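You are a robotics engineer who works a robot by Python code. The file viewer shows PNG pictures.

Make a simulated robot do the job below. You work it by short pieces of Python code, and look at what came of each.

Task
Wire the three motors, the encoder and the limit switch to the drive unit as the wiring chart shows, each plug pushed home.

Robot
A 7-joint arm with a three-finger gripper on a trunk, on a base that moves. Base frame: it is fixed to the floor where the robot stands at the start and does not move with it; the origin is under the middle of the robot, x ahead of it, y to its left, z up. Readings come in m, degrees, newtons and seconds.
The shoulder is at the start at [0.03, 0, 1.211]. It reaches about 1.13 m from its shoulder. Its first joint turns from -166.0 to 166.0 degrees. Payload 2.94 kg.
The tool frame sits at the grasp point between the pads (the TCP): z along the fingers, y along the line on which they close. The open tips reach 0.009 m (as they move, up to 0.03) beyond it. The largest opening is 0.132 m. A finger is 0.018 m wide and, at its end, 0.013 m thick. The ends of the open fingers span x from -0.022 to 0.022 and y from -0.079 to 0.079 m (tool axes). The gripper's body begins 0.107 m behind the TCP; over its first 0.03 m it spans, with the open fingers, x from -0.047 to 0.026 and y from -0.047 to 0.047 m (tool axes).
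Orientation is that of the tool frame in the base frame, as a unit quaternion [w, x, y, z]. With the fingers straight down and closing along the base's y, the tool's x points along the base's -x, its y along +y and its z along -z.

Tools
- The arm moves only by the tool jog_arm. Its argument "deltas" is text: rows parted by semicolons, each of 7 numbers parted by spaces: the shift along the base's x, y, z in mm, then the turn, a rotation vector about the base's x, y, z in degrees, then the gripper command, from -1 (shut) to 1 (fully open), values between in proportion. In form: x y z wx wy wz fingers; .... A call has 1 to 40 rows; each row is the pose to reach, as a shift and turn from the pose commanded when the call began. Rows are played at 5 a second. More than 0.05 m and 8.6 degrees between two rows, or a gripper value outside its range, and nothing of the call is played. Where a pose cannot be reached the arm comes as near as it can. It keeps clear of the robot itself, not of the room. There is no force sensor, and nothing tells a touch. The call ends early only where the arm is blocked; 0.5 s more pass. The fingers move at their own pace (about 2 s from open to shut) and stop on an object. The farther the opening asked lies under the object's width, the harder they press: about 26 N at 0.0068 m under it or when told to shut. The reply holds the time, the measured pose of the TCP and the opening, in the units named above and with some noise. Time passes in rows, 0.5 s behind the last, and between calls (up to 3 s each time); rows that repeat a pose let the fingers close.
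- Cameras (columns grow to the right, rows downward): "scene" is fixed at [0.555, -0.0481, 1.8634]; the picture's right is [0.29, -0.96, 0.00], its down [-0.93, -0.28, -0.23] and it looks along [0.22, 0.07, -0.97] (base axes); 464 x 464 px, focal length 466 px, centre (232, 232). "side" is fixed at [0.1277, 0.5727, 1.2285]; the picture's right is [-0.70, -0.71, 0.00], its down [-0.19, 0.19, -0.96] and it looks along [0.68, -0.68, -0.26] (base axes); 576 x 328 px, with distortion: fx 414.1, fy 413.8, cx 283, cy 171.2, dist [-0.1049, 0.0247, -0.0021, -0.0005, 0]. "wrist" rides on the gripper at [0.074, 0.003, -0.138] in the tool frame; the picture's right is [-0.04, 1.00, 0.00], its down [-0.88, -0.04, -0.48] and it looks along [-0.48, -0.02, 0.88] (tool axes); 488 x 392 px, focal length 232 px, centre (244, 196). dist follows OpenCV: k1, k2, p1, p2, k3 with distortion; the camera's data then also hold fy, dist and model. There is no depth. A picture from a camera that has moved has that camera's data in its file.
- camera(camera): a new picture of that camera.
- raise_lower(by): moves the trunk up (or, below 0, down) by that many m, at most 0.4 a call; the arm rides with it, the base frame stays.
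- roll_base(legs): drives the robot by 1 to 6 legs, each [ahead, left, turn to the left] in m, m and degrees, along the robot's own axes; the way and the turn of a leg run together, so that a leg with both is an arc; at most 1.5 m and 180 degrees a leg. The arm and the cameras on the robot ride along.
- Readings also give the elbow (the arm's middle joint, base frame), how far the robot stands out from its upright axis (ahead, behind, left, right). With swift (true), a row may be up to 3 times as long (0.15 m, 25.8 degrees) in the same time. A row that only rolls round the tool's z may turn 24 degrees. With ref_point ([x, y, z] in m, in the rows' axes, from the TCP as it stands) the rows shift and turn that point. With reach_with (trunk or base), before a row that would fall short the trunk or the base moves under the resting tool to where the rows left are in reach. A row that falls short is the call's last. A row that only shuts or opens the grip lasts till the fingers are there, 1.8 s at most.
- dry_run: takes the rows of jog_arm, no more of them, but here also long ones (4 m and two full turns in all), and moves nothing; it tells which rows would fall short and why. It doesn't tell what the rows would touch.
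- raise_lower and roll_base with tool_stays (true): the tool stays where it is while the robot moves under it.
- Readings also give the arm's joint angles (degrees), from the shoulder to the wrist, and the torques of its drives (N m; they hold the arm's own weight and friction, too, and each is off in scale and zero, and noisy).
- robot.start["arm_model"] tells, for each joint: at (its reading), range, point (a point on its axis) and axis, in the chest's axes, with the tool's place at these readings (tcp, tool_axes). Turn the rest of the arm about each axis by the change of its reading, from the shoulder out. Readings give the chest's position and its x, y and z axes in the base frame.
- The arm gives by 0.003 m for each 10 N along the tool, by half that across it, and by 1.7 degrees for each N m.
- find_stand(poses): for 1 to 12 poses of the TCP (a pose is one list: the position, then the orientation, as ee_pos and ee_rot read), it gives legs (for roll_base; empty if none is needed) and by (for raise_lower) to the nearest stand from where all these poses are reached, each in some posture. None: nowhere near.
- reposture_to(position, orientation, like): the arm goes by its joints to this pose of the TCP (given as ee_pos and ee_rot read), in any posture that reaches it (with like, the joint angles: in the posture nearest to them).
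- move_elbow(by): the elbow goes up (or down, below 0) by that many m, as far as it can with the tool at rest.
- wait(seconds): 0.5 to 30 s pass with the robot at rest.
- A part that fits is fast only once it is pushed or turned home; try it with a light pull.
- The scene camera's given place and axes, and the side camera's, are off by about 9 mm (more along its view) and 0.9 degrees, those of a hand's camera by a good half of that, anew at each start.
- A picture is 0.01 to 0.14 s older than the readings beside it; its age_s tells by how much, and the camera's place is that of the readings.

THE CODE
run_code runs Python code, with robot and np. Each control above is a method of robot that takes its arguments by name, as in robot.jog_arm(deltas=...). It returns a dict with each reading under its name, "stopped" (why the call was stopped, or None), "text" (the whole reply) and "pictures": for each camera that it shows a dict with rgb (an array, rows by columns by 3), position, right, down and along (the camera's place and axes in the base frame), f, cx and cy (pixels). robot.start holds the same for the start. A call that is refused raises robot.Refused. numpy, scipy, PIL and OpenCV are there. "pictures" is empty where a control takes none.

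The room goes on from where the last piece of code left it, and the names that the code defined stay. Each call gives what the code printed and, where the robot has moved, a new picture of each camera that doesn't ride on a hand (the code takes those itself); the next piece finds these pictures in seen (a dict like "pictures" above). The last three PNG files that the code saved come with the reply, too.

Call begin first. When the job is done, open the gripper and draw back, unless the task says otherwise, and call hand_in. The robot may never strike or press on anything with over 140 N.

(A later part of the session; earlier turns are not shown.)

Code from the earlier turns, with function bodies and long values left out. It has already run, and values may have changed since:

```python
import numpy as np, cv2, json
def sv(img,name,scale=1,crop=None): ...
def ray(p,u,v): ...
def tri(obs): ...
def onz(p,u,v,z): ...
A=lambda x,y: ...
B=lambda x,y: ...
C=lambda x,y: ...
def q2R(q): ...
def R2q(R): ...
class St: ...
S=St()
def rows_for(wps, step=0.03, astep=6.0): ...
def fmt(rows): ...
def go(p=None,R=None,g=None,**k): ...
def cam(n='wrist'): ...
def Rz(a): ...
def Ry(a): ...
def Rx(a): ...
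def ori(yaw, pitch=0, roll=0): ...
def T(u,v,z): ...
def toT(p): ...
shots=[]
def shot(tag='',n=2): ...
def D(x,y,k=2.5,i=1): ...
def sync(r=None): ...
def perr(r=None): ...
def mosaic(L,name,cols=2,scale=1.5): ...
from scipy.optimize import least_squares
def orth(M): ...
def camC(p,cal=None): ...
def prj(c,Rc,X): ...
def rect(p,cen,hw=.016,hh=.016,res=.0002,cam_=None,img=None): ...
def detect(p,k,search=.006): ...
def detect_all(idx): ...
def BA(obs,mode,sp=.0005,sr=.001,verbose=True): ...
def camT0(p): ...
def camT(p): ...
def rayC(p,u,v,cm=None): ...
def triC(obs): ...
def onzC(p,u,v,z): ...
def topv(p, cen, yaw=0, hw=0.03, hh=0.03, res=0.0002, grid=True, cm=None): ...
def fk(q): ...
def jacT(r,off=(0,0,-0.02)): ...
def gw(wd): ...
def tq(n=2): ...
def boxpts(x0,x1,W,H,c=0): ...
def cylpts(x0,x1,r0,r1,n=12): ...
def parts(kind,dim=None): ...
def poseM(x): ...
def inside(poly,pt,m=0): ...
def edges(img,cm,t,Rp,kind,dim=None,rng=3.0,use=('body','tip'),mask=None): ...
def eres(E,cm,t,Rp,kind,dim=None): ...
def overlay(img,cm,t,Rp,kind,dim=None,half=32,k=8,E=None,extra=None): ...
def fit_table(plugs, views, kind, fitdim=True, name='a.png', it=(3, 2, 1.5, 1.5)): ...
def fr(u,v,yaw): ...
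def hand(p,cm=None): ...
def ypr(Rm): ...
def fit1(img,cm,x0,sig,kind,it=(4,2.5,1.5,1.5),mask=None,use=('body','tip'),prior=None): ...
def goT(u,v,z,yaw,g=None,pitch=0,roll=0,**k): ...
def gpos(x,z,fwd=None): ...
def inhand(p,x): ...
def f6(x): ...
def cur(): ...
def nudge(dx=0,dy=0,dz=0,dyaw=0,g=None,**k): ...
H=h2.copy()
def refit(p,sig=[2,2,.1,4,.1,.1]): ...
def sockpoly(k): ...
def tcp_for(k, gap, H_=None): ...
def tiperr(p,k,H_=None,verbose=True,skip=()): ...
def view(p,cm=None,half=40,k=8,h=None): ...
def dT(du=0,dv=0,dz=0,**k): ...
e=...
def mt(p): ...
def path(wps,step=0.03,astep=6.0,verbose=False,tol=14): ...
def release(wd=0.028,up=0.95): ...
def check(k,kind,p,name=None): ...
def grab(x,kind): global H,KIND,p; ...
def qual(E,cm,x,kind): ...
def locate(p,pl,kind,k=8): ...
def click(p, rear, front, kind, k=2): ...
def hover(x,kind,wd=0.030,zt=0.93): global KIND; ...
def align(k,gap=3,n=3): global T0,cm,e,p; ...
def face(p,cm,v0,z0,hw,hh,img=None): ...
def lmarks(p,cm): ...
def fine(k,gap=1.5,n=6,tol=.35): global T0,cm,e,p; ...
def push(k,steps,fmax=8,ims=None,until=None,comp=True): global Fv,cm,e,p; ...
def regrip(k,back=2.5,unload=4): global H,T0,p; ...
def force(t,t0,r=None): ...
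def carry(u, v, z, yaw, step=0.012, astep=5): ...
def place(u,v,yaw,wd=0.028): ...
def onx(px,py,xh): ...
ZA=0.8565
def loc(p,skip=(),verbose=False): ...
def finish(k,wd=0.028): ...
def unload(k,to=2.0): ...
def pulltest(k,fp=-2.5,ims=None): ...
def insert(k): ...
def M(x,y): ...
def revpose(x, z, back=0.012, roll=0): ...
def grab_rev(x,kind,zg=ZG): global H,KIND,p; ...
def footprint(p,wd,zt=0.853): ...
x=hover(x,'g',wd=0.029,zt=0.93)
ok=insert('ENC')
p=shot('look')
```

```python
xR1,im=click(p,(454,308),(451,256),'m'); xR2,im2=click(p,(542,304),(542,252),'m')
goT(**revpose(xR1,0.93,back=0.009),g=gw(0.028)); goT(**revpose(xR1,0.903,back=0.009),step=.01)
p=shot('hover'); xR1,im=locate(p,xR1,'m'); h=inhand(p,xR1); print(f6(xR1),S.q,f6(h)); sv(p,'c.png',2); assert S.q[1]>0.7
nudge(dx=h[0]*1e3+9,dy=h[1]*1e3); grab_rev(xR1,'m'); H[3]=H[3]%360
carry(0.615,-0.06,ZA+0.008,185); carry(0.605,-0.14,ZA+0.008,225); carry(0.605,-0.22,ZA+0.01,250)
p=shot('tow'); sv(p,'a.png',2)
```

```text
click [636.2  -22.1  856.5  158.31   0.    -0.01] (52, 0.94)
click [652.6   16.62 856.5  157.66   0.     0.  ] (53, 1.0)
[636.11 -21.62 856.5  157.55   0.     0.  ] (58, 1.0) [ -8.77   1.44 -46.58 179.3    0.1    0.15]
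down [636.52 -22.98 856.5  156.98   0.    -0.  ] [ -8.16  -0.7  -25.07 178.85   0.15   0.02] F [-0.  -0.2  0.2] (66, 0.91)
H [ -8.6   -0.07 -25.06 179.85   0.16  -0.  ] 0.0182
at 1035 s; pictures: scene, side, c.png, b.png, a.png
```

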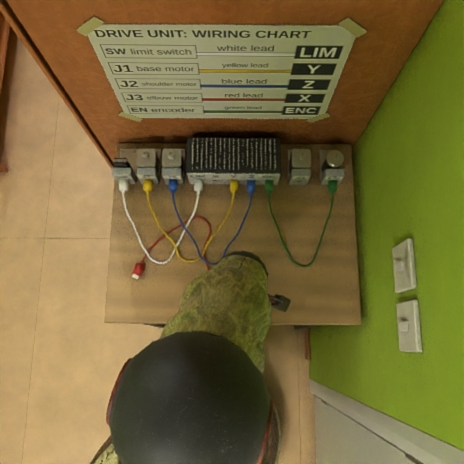

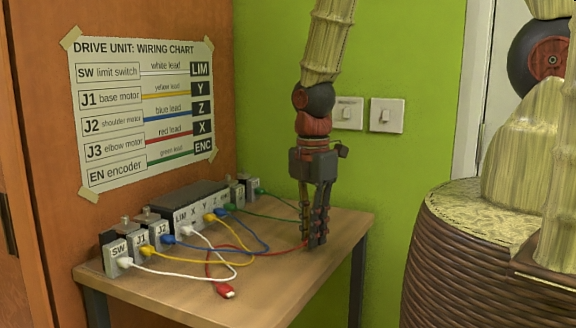

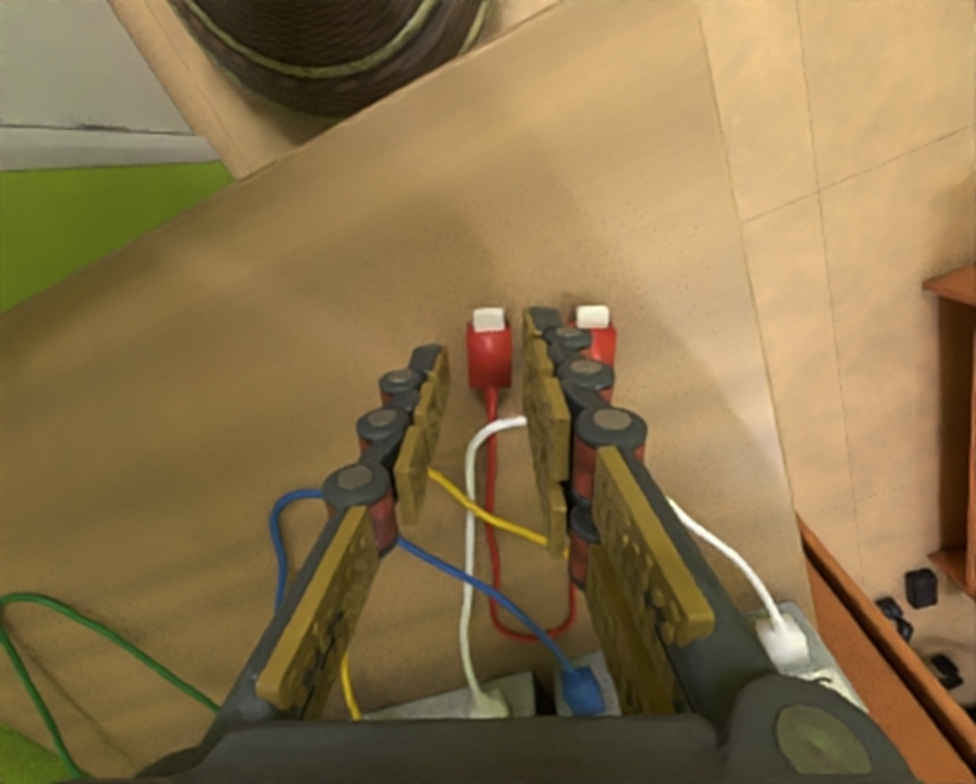

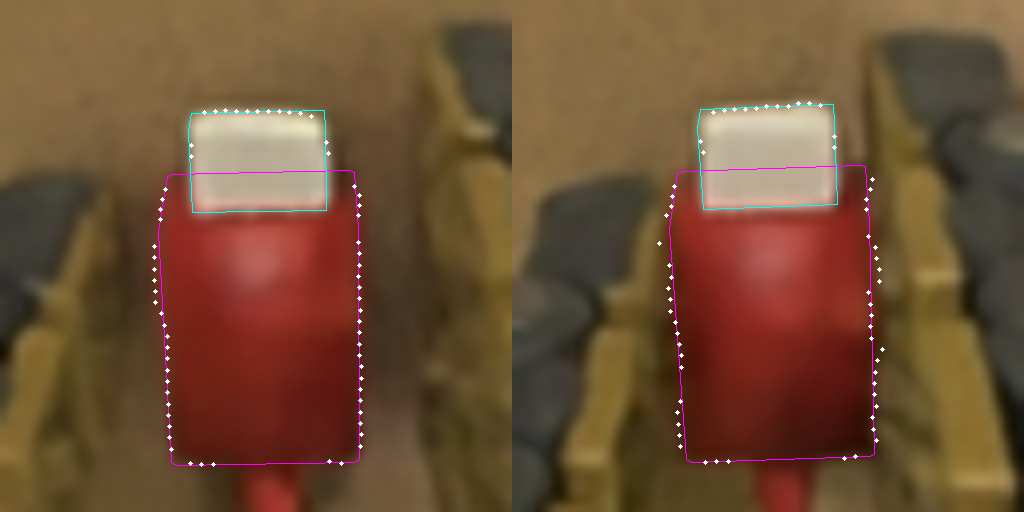

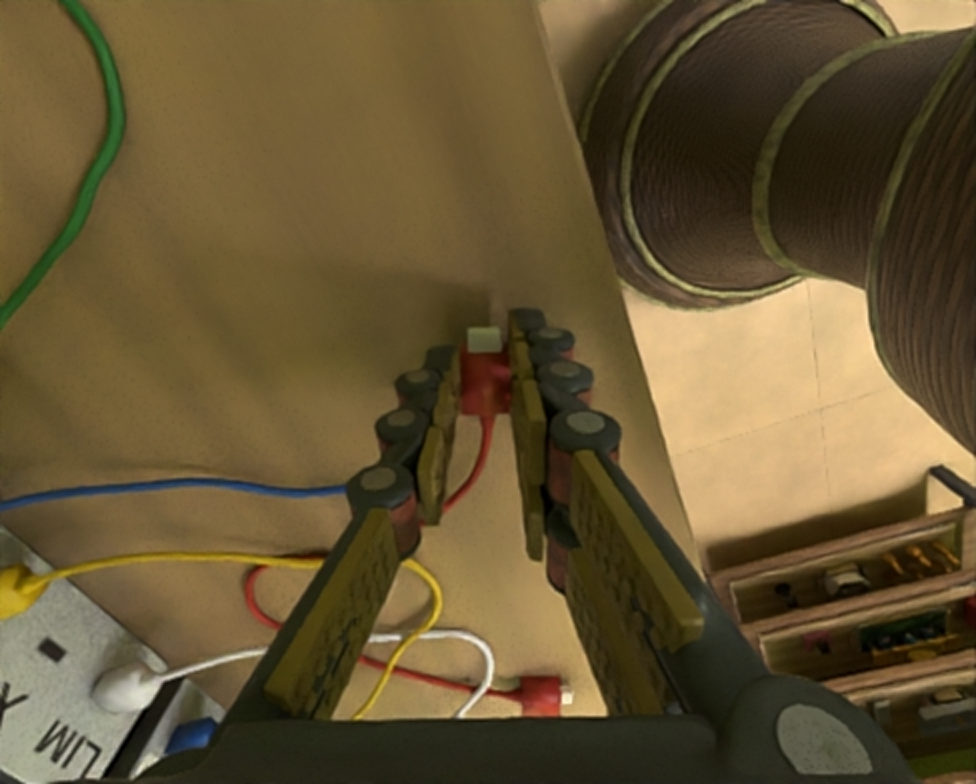

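```python
carry(0.61,-0.30,ZA+0.01,262); place(0.62,-0.375,266)
goT(0.65,-0.20,0.99,0,gw(0.12)); p=shot('look'); sv(p,'c.png',2)
goT(0.66,-0.02,0.945,-30,gw(0.1)); p=shot('look'); sv(p,'a.png',2)
```

```text
at 1053 s; pictures: scene, side, c.png, a.png
```

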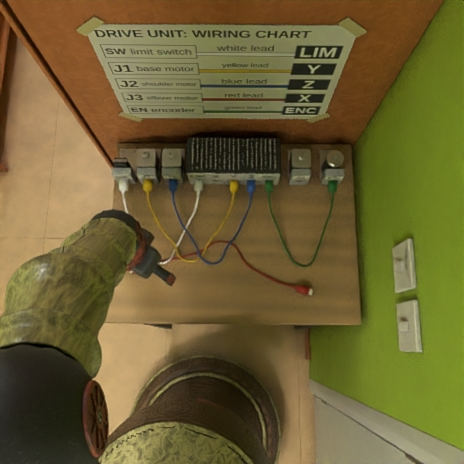

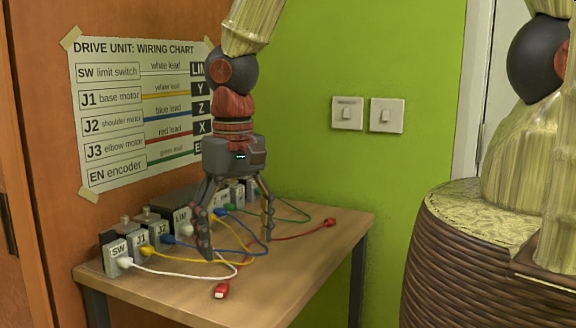

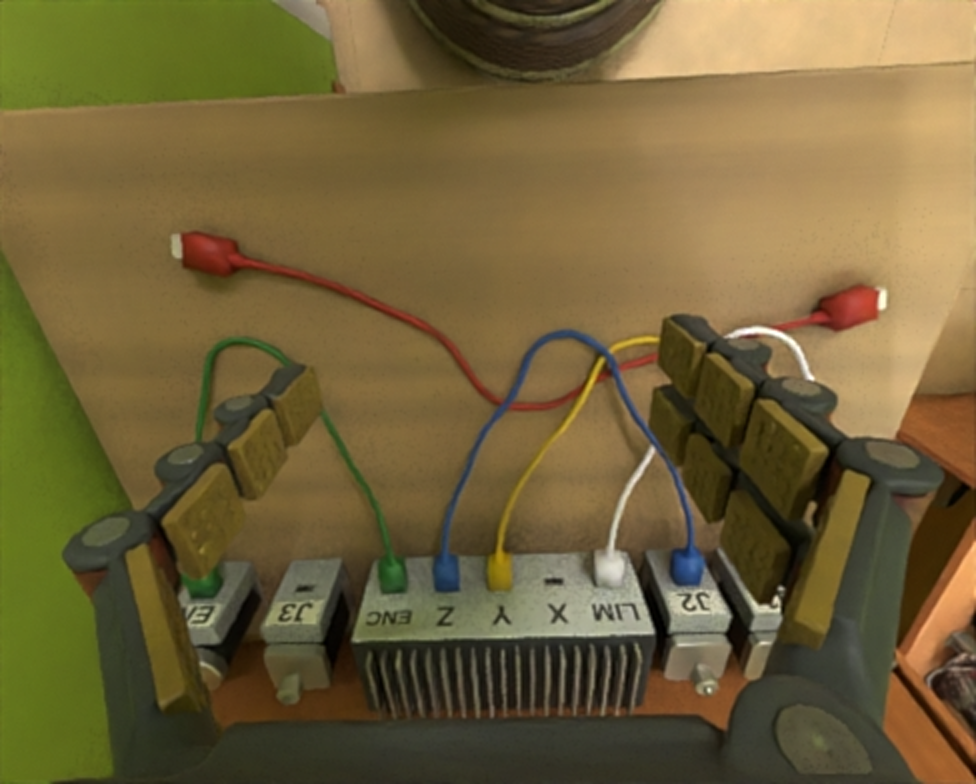

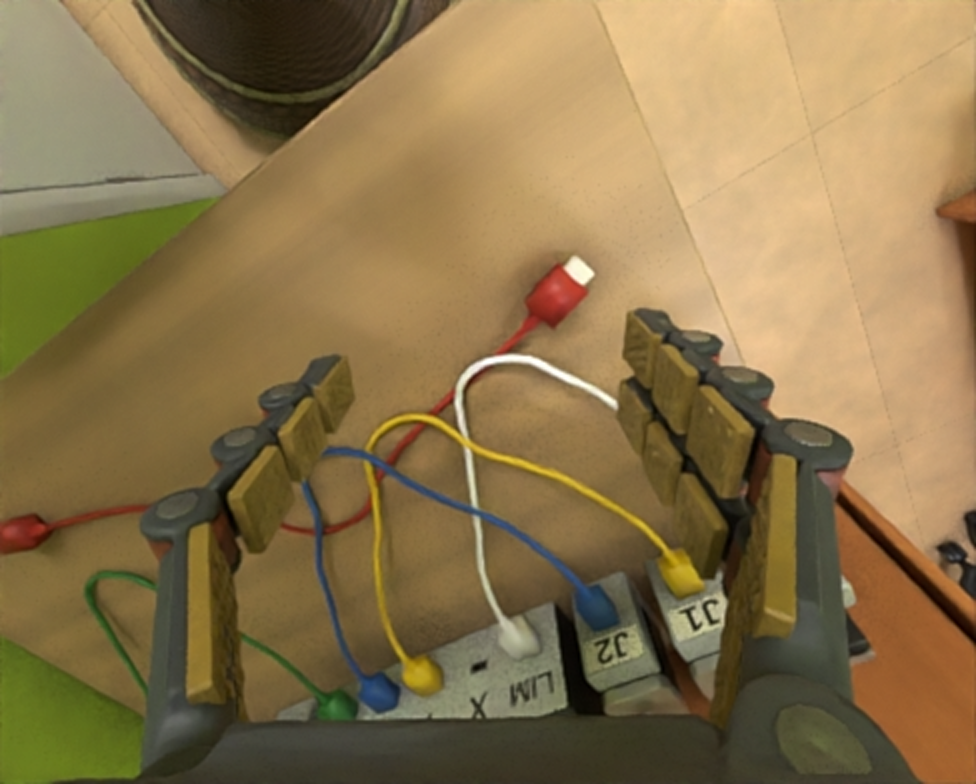

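```python
xR1,_=click(shots[-2],(236,256),(184,250),'m'); x,im=click(p,(540,313),(572,276),'m')
FWD=0.0235
x=hover(x,'m',wd=0.028,zt=0.93); assert S.q[1]>0.7
grab(x,'m'); assert abs(S.last['gripper_width']-0.018)<0.001
carry(0.61,0.03,ZA+0.008,98); carry(0.578,0.04,ZA+0.008,95); sv(cam('side'),'c.png',5,(150,190,380,320))
carry(0.578,0.03,ZA+0.09,92); p=shot('tow'); sv(p,'a.png',2)
```

```text
click [ 617.64 -365.38  856.5  -105.95   -0.     -0.  ] (58, 0.97)
click [664.28  25.51 856.5  106.99   0.     0.  ] (57, 0.96)
hover0 [663.94  23.26 856.5  108.04  -0.     0.  ] (59, 1.0)
hover [663.21  24.56 856.5  107.8   -0.    -0.  ] [ 25.08  -2.25 -47.17  -0.1   -0.2   -0.26] (67, 0.99) 0.0281
down [664.42  23.65 856.5  108.35  -0.     0.  ] [ 23.21  -2.97 -22.89   0.52  -0.12  -0.25] F [ 0.1 -0.  -0. ]
down [664.17  23.55 856.5  107.31  -0.     0.  ] [ 24.31  -0.64 -25.46  -0.46  -0.1   -0.32] F [0.  0.  0.2]
down [664.22  23.57 856.5  107.53   0.     0.  ] [ 22.98  -0.27 -24.52  -0.2   -0.15  -0.28] F [-0.1  0.1  0.1]
closed [ 23.02  -0.19 -24.53  -1.07  -0.14  -0.27] z from this view -0.0255 0.0182
lift [ 23.46  -0.12 -25.02  -0.71  -0.14  -0.27] 0.0182
H [ 23.24  -0.15 -25.    -0.89  -0.14  -0.27]
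at 1080 s; pictures: scene, side, b.png, c.png, a.png
```

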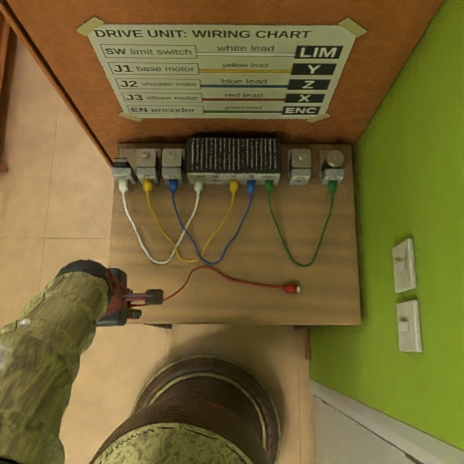

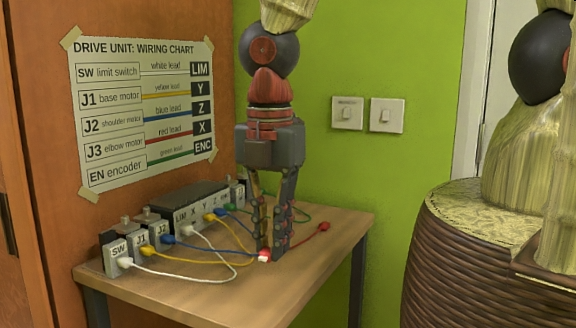

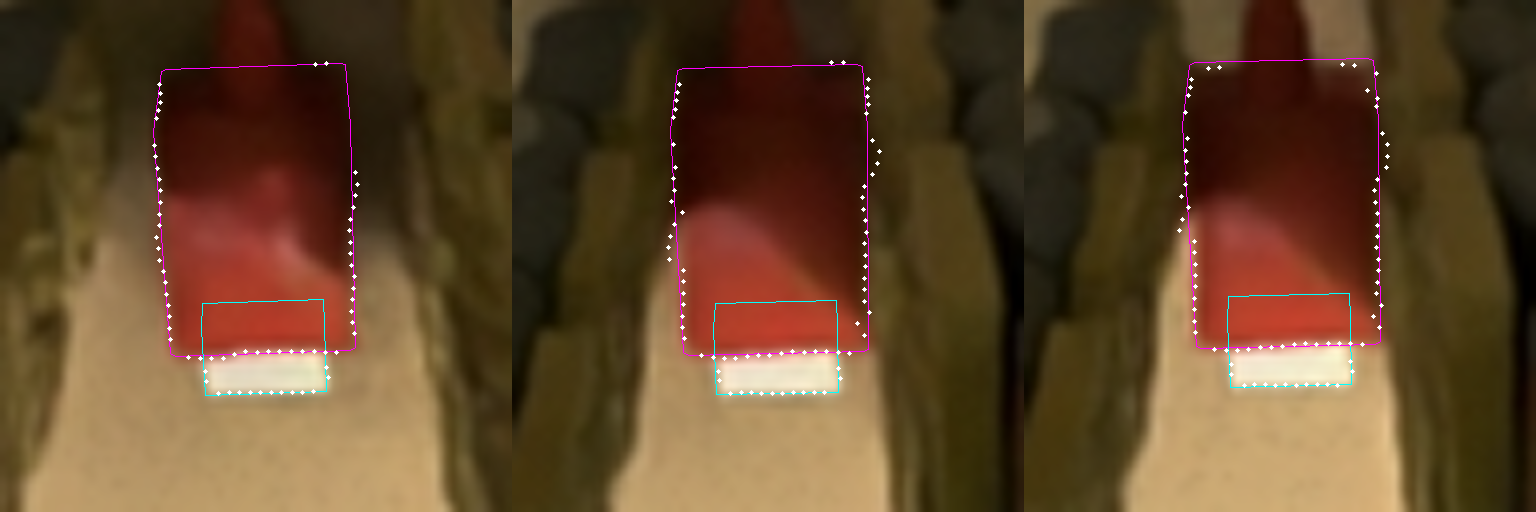

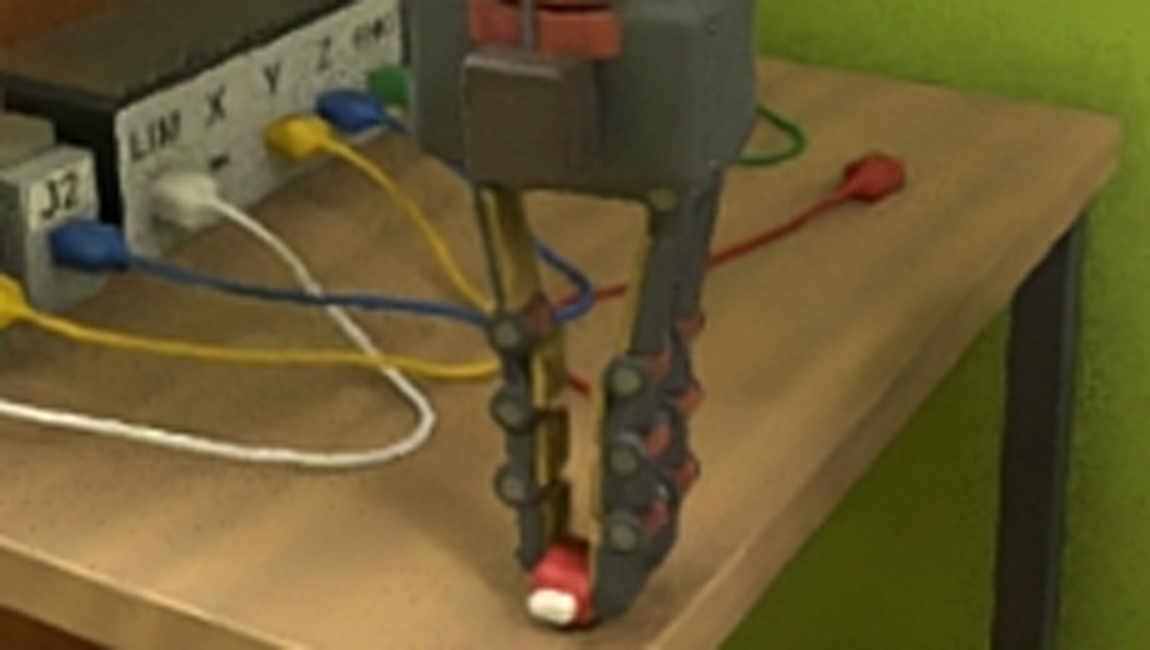

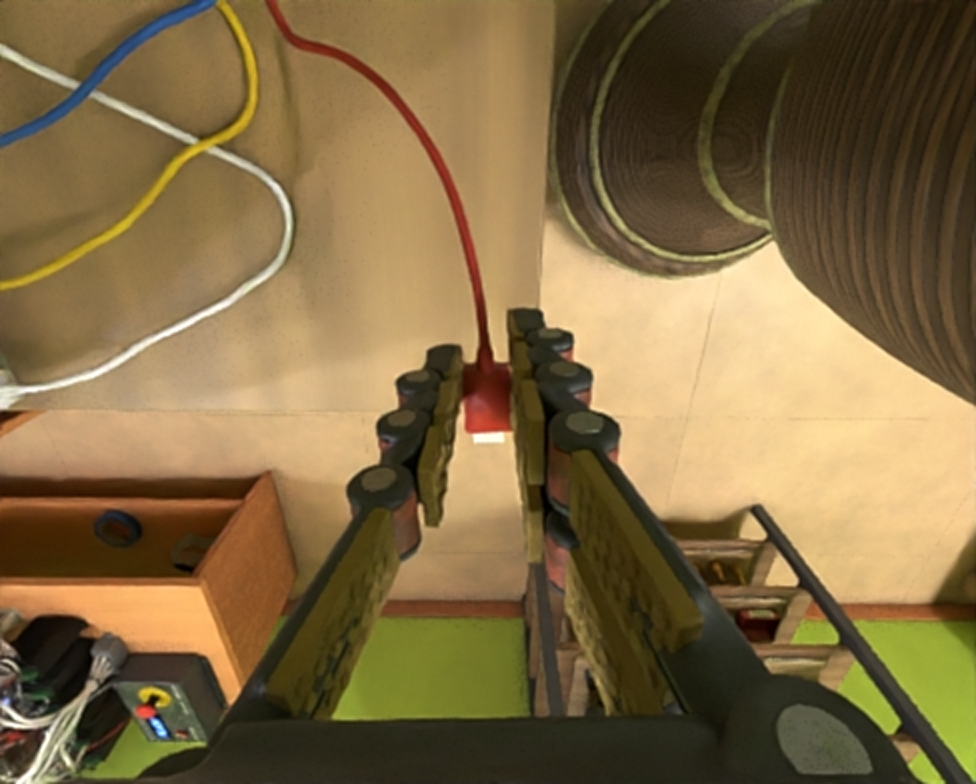

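```python
H[3]+=0.3; H[0]=.0234
carry(0.60,0.015,ZA+0.14,88); carry(0.67,-0.005,ZA+0.15,75); carry(0.76,-0.06,ZA+0.14,45); carry(0.815,-0.13,ZA+0.11,15); carry(0.834,-0.1585,ZA+0.075,0)
align('X',n=1); fine('X')
```

```text
pre [ 23.52  -0.18 -25.    -0.58  -0.14  -0.27] 0.0182
loc [ 0.45  0.53 -0.22  0.01 -0.   -0.04] X(0.2,0.1) L-270(0.1,-0.1) L-286(0.0,-0.1) L-238(-0.1,0.1) L-158(-0.0,-0.1) L-56(0.0,-0.0) L-64(0.1,0.1) L0(-0.1,-0.0) L-8(-0.1,0.0)
tip-socket [-15.8   -0.95  -1.47] ypr [-0.16  0.11 -0.06] cmd err [-0.69 -0.95 -1.36]
loc [ 0.55 -0.49 -0.21 -0.01  0.   -0.04] L-270(0.1,0.0) L-286(0.0,-0.0) L-238(-0.2,0.0) L-56(0.0,-0.0) L-64(0.0,0.1) L0(-0.1,-0.0) L-8(-0.0,0.1)
tip-socket [-3.94  0.12  0.73] ypr [ 0.29  0.21 -0.15] cmd err [-1.58 -1.04 -0.58]
inhand [ 23.51  -0.15 -25.    -0.45  -0.15  -0.27]
fine [-3.92  0.12  0.74] [ 0.29  0.21 -0.15]
fine [-2.55 -0.39 -0.09] [ 0.33  0.02 -0.14]
fine [-1.32  0.27  0.09] [ 0.28  0.08 -0.17]
at 1100 s; pictures: scene, side, a.png, c.png
```

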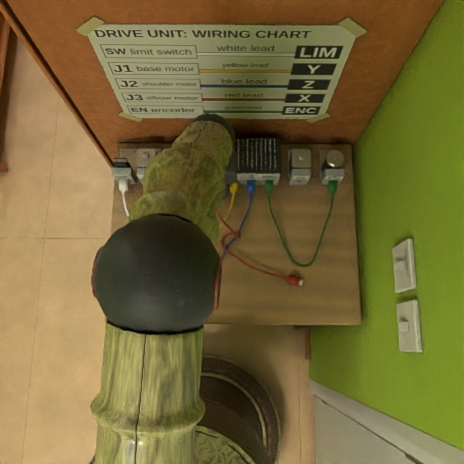

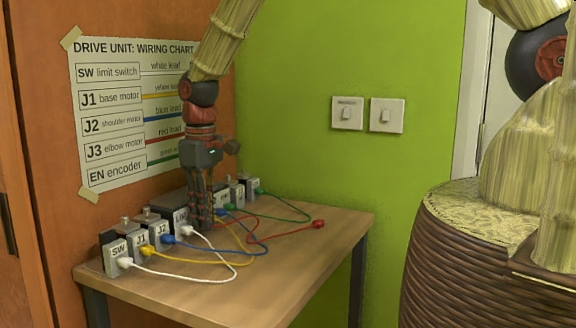

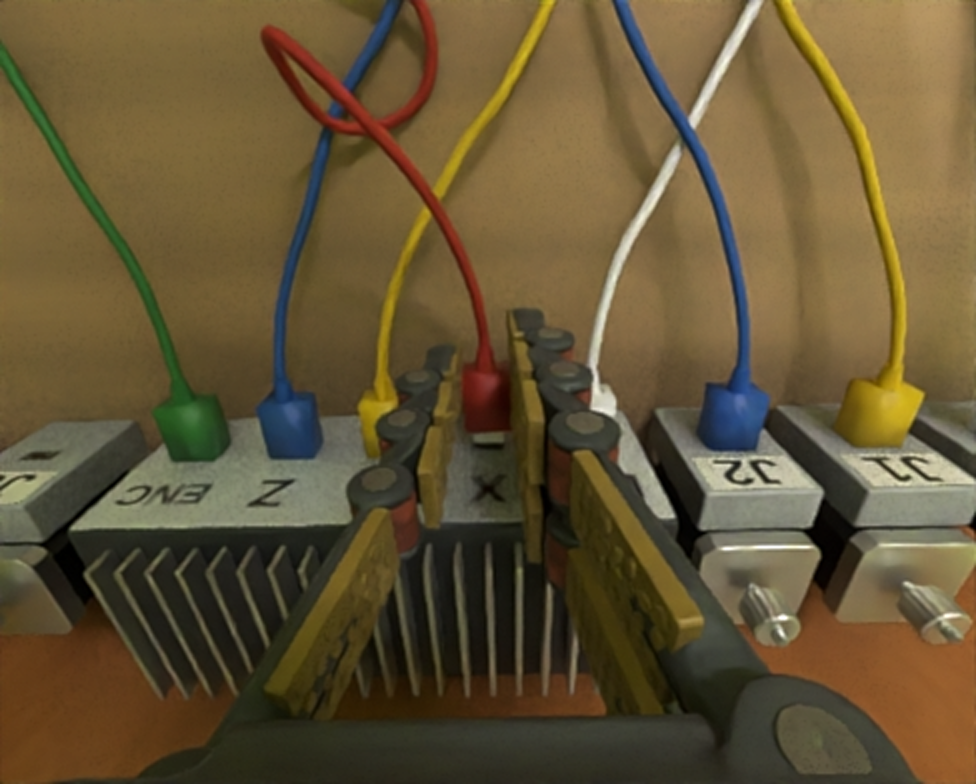

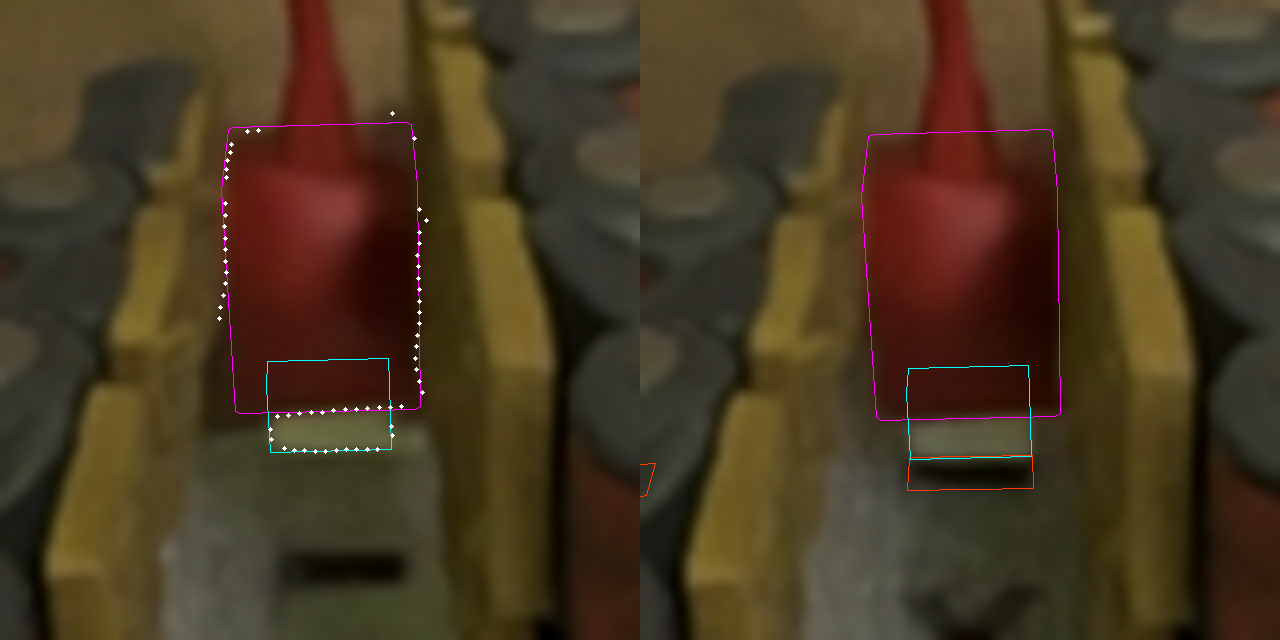

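```python
ok=insert('X'); print(ok)
```

```text
tip [-0.27 -0.1  -0.02] ypr [ 0.3  0.3 -0.1] F [ 0.7 -0.2  0.8] cmd [ 836.2 -157.4  905.4] h [23.3  -0.12 -0.61] w 0.0182
tip [ 0.64  0.24 -0.08] ypr [ 0.3  0.2 -0.1] F [1.9 0.6 1.3] cmd [ 837.4 -157.4  905.4] h [23.26 -0.12 -0.53] w 0.0182
tip [ 1.13  0.28 -0.12] ypr [ 0.3  0.3 -0.1] F [ 2.8 -0.2  1.1] cmd [ 838.6 -157.4  905.4] h [23.21 -0.11 -0.7 ] w 0.0182
tip [ 1.22  0.32 -0.11] ypr [ 0.2  0.5 -0.2] F [5.6 1.6 0.8] cmd [ 839.8 -157.4  905.4] h [23.23 -0.13 -0.72] w 0.0182
tip [ 1.64 -0.06 -0.05] ypr [ 0.4  0.6 -0.1] F [6.5 0.6 2.6] cmd [ 841.  -157.4  905.4] h [23.25 -0.18 -1.13] w 0.0182
NOT IN
False
at 1108 s; pictures: scene, side, a.png
```

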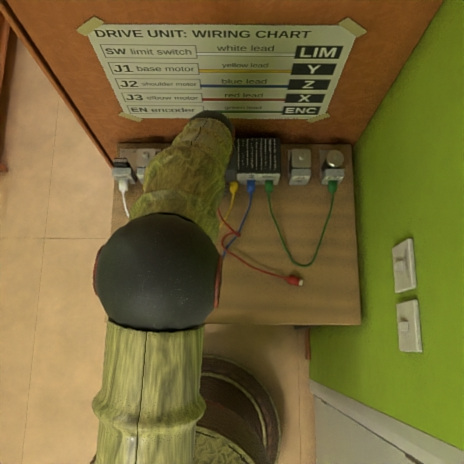

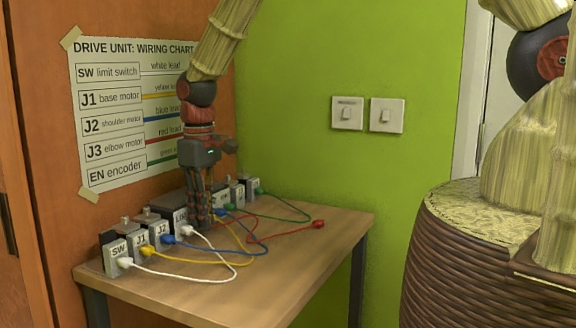

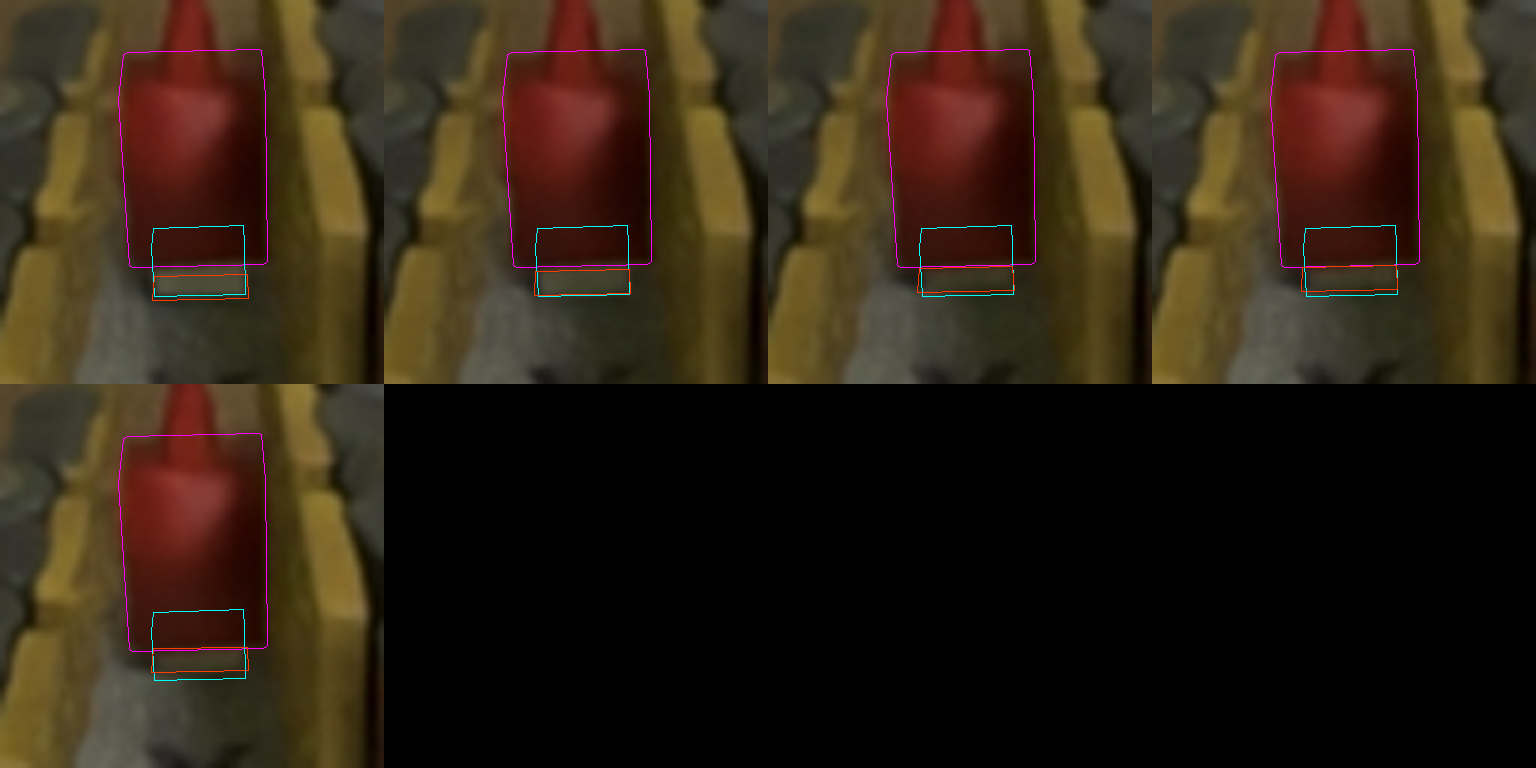

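```python
ims=[]; ok=push('X',[(1.2,0,-0.3)]+[1.3]*6,12,ims,until=4.5)
if ok and e[0]>4.5:
    push('X',[1.5]*12,16,ims); d0=e[0]; assert d0>6.6
    d=pulltest('X'); print('depth pushed',round(d0,2),'under pull',round(d,2))
    push('X',[3,3,2,1.5,1.5],11,ims,comp=False); unload('X')
mosaic(ims[::2],'a.png',4,1)
```

```text
tip [ 2.88 -0.17 -0.11] ypr [ 0.3  0.3 -0.1] F [ 6.7 -0.4  0.9] cmd [ 842.2 -157.4  905.1] h [23.18 -0.4  -1.78] w 0.0182
tip [ 3.48 -0.14 -0.11] ypr [ 0.3  0.7 -0.1] F [ 8.8 -0.6  0.5] cmd [ 843.5 -157.3  905. ] h [23.   -0.4  -1.85] w 0.0182
tip [ 3.83 -0.19 -0.14] ypr [ 0.3  0.7 -0.1] F [ 9.9 -0.4  0.8] cmd [ 844.8 -157.3  905. ] h [22.94 -0.46 -2.17] w 0.0182
tip [ 4.1  -0.14 -0.15] ypr [ 0.2  0.7 -0.2] F [10.1  1.3  1.2] cmd [ 846.1 -157.2  904.9] h [23.16 -0.4  -1.7 ] w 0.0182
tip [ 7.59  0.08 -0.14] ypr [ 0.1  0.3 -0.3] F [ 7.1  1.9 -0.3] cmd [ 847.4 -157.3  904.8] h [23.85 -0.36 -1.32] w 0.0182
tip [ 7.9 -0.  -0.1] ypr [ 0.1  0.5 -0.2] F [ 9.9 -0.2  2. ] cmd [ 848.9 -157.3  904.8] h [23.88 -0.39 -1.61] w 0.0182
tip [ 7.93  0.08 -0.31] ypr [ 0.2  0.8 -0.2] F [13.6 -1.   0.1] cmd [ 850.4 -157.3  904.6] h [23.85 -0.39 -1.41] w 0.0182
tip [ 8.    0.09 -0.41] ypr [ 0.3  0.9 -0.2] F [15.9 -1.  -0.1] cmd [ 851.9 -157.3  904.6] h [23.76 -0.34 -1.37] w 0.0182
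tip [ 8.07  0.11 -0.56] ypr [ 0.2  1.  -0.3] F [17.6  1.6  1.5] cmd [ 853.4 -157.2  904.6] h [23.82 -0.41 -1.49] w 0.0182
tip [ 8.    0.08 -0.53] ypr [ 0.2  0.9 -0.3] F [11.5  2.   2.2] cmd [ 849.4 -157.2  904.6] h [23.68 -0.43 -1.45] w 0.0182
tip [ 8.    0.17 -0.47] ypr [ 0.1  0.3 -0.3] F [ 5.9  1.8 -0.7] cmd [ 846.3 -157.2  904.6] h [23.87 -0.43 -1.39] w 0.0182
tip [ 7.94  0.07 -0.4 ] ypr [ 0.2  0.2 -0.3] F [2.  2.  0.9] cmd [ 844.4 -157.2  904.6] h [23.8  -0.45 -1.41] w 0.0182
tip [ 7.91  0.14 -0.35] ypr [ 0.2 -0.2 -0.3] F [-0.5  2.4 -1.6] cmd [ 843.4 -157.2  904.6] h [23.79 -0.45 -1.57] w 0.0182
tip [ 7.83  0.16 -0.41] ypr [ 0.1 -0.2 -0.4] F [-2.5  2.6 -1.5] cmd [ 842.7 -157.2  904.6] h [23.89 -0.43 -1.52] w 0.0182
depth pushed 8.07 under pull 7.83
tip [ 7.85  0.17 -0.4 ] ypr [ 0.1  0.  -0.4] F [ 2.9  2.6 -1.6] cmd [ 845.7 -157.2  904.6] h [23.86 -0.44 -1.5 ] w 0.0182
tip [ 7.9   0.19 -0.44] ypr [ 0.   0.3 -0.4] F [7.3 2.8 0.5] cmd [ 848.7 -157.2  904.6] h [23.77 -0.46 -1.46] w 0.0182
tip [ 7.98  0.22 -0.52] ypr [ 0.1  0.7 -0.4] F [11.4  2.9  1.2] cmd [ 850.7 -157.2  904.6] h [23.73 -0.46 -1.37] w 0.0182
tip [ 8.01  0.29 -0.48] ypr [ 0.1  0.3 -0.4] F [ 6.7  3.  -0.4] cmd [ 847.1 -157.2  904.6] h [23.94 -0.43 -1.26] w 0.0182
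tip [ 7.93  0.15 -0.38] ypr [ 0.2  0.1 -0.3] F [0.7 3.  0.3] cmd [ 845.3 -157.2  904.6] h [23.84 -0.5  -1.64] w 0.0182
at 1135 s; pictures: scene, side, a.png
```

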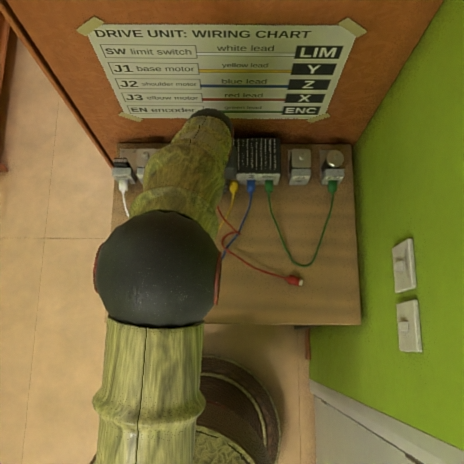

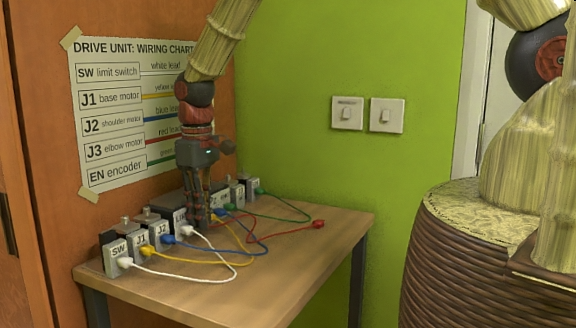

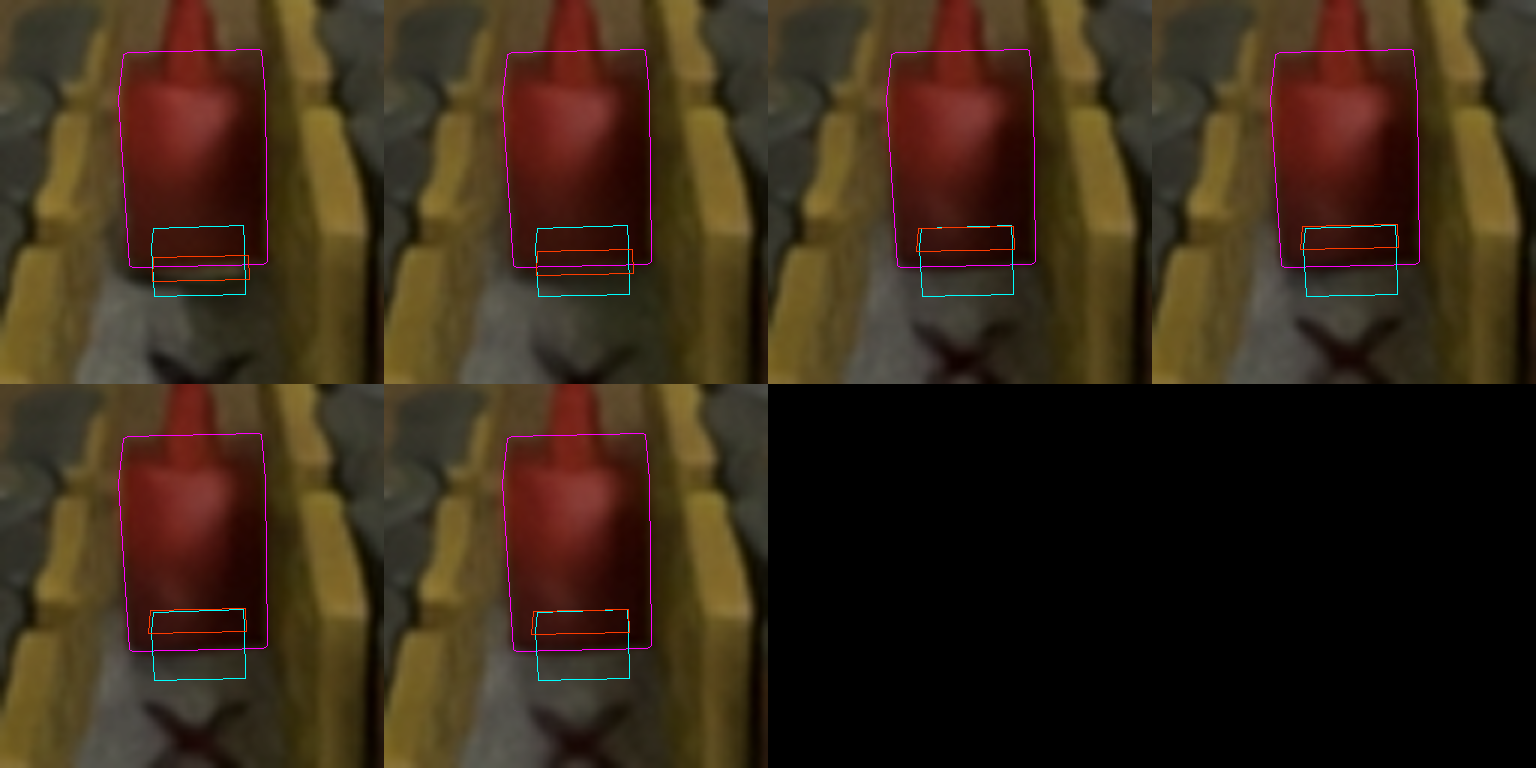

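```python
dT(0.5,-0.6,0); p=finish('X',0.025); sv(p,'c.png',2)
goT(0.70,-0.27,0.99,-45); goT(0.645,-0.32,0.945,-105,gw(0.08)); p=shot('look'); sv(p,'a.png',2); print(p['r']['joint angles'])
```

```text
X body front - socket [ 0.13 -0.23 -0.  ] [-0.6 -0.   0. ]
[10.0, 11.5, 39.1, 101.8, 0.7, 27.5, 77.7]
at 1149 s; pictures: scene, side, b.png, c.png, a.png
```

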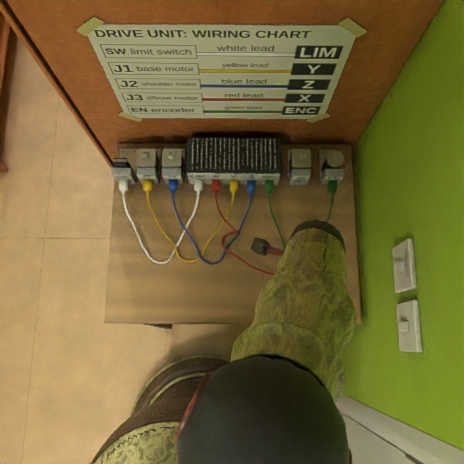

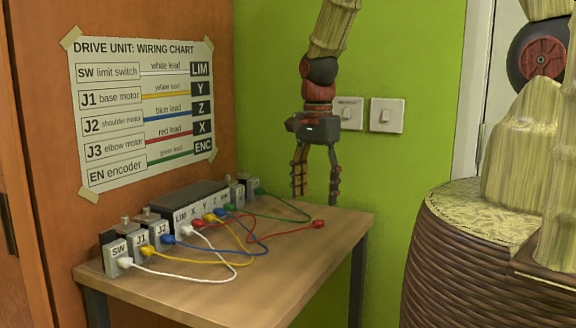

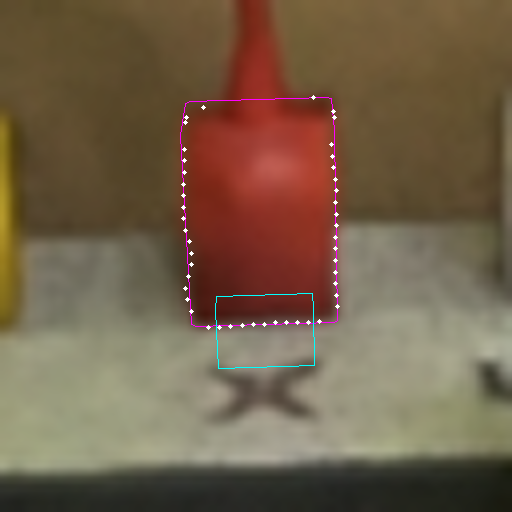

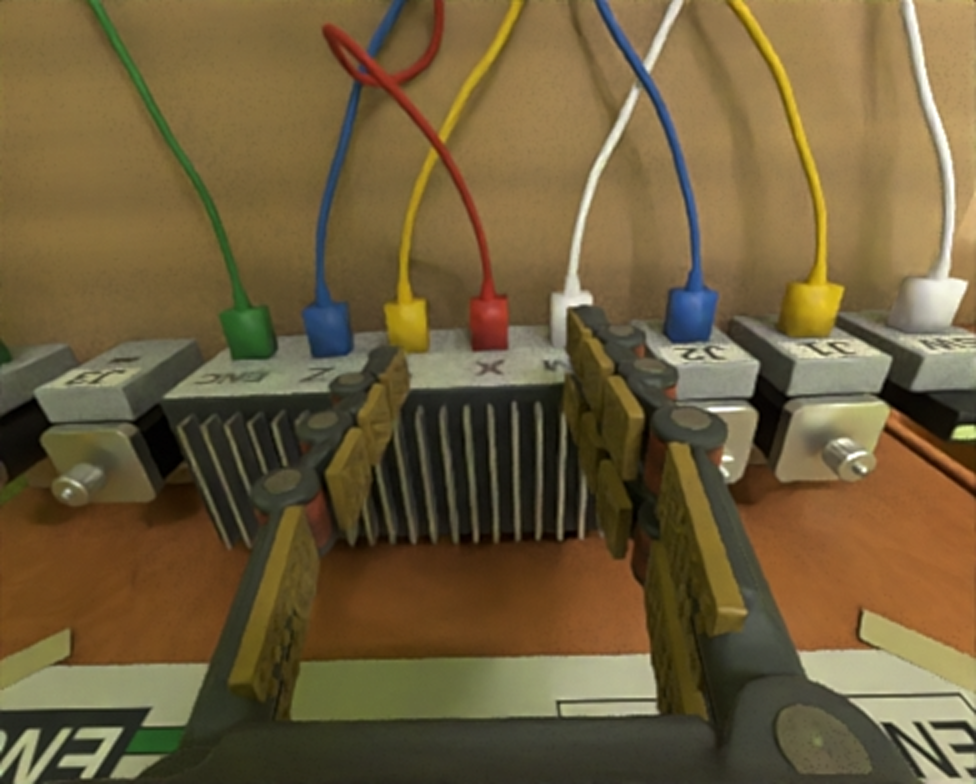

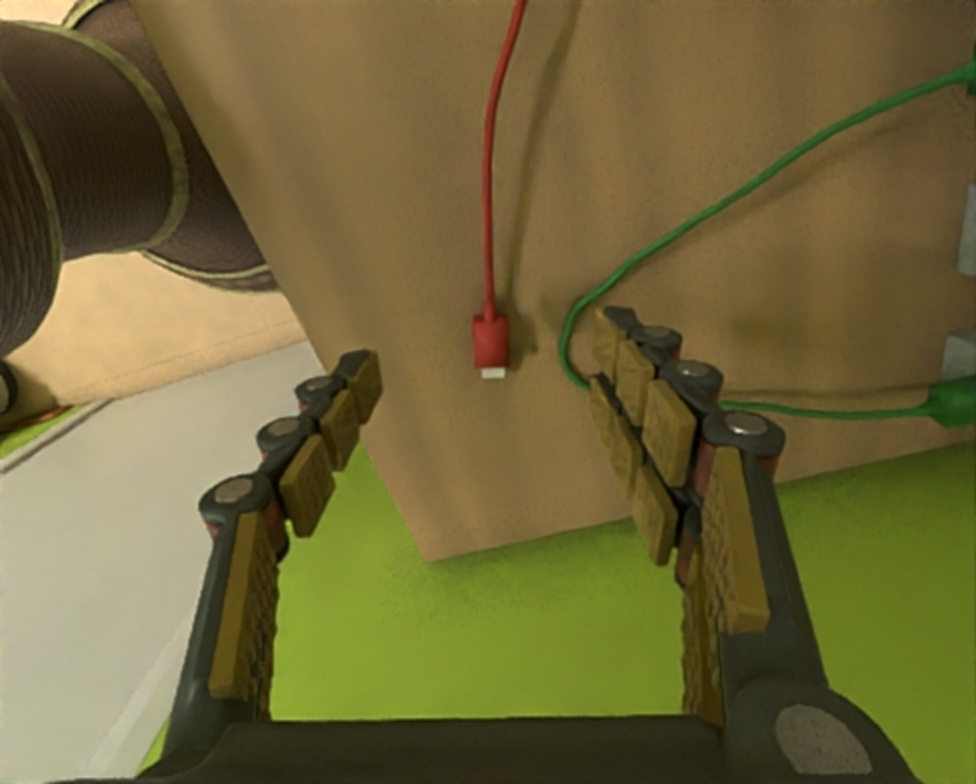

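```python
x,im=click(p,(490,320),(492,366),'m'); pA=p
goT(0.66,-0.35,0.93,-20,gw(0.1)); pB=shot('look')
def fitN(ps,x0,kind):
    sc_=np.array([1e3,1e3,1e3,1,1,1]); x=np.array(x0,float); cms=[camC(q) for q in ps]
    for rng in (3,2,1.5):
        Es=[edges(q['rgb'],cm,*poseM(x),kind,None,rng) for q,cm in zip(ps,cms)]
        f=lambda y:np.concatenate([eres(E,cm,*poseM(y/sc_),kind)/0.6 for E,cm in zip(Es,cms)]+[(y-np.array(x0)*sc_)/[5,5,3,8,10,10]])
        x=least_squares(f,x*sc_,loss='soft_l1').x/sc_
    return x,[overlay(q['rgb'],cm,*poseM(x),kind,E=E) for q,cm,E in zip(ps,cms,Es)]
x6,L=fitN([pA,pB],x,'m'); print(f6(x6)); mosaic(L,'c.png',2,1)
x=hover(x,'m',wd=0.028,zt=0.93)
```

```text
click [ 640.24 -344.87  856.5  -104.78   -0.      0.  ] (56, 1.0)
[ 639.55 -344.67  856.2  -105.36   -2.68   -3.84]
hover0 [ 640.09 -346.02  856.5  -104.92   -0.      0.  ] (57, 0.98)
hover [ 639.3  -345.44  856.5  -105.39   -0.      0.  ] [ 20.76  -0.29 -46.51  -0.74  -0.13  -0.23] (66, 0.97) 0.0276
at 1159 s; pictures: scene, side, c.png, a.png, b.png
```

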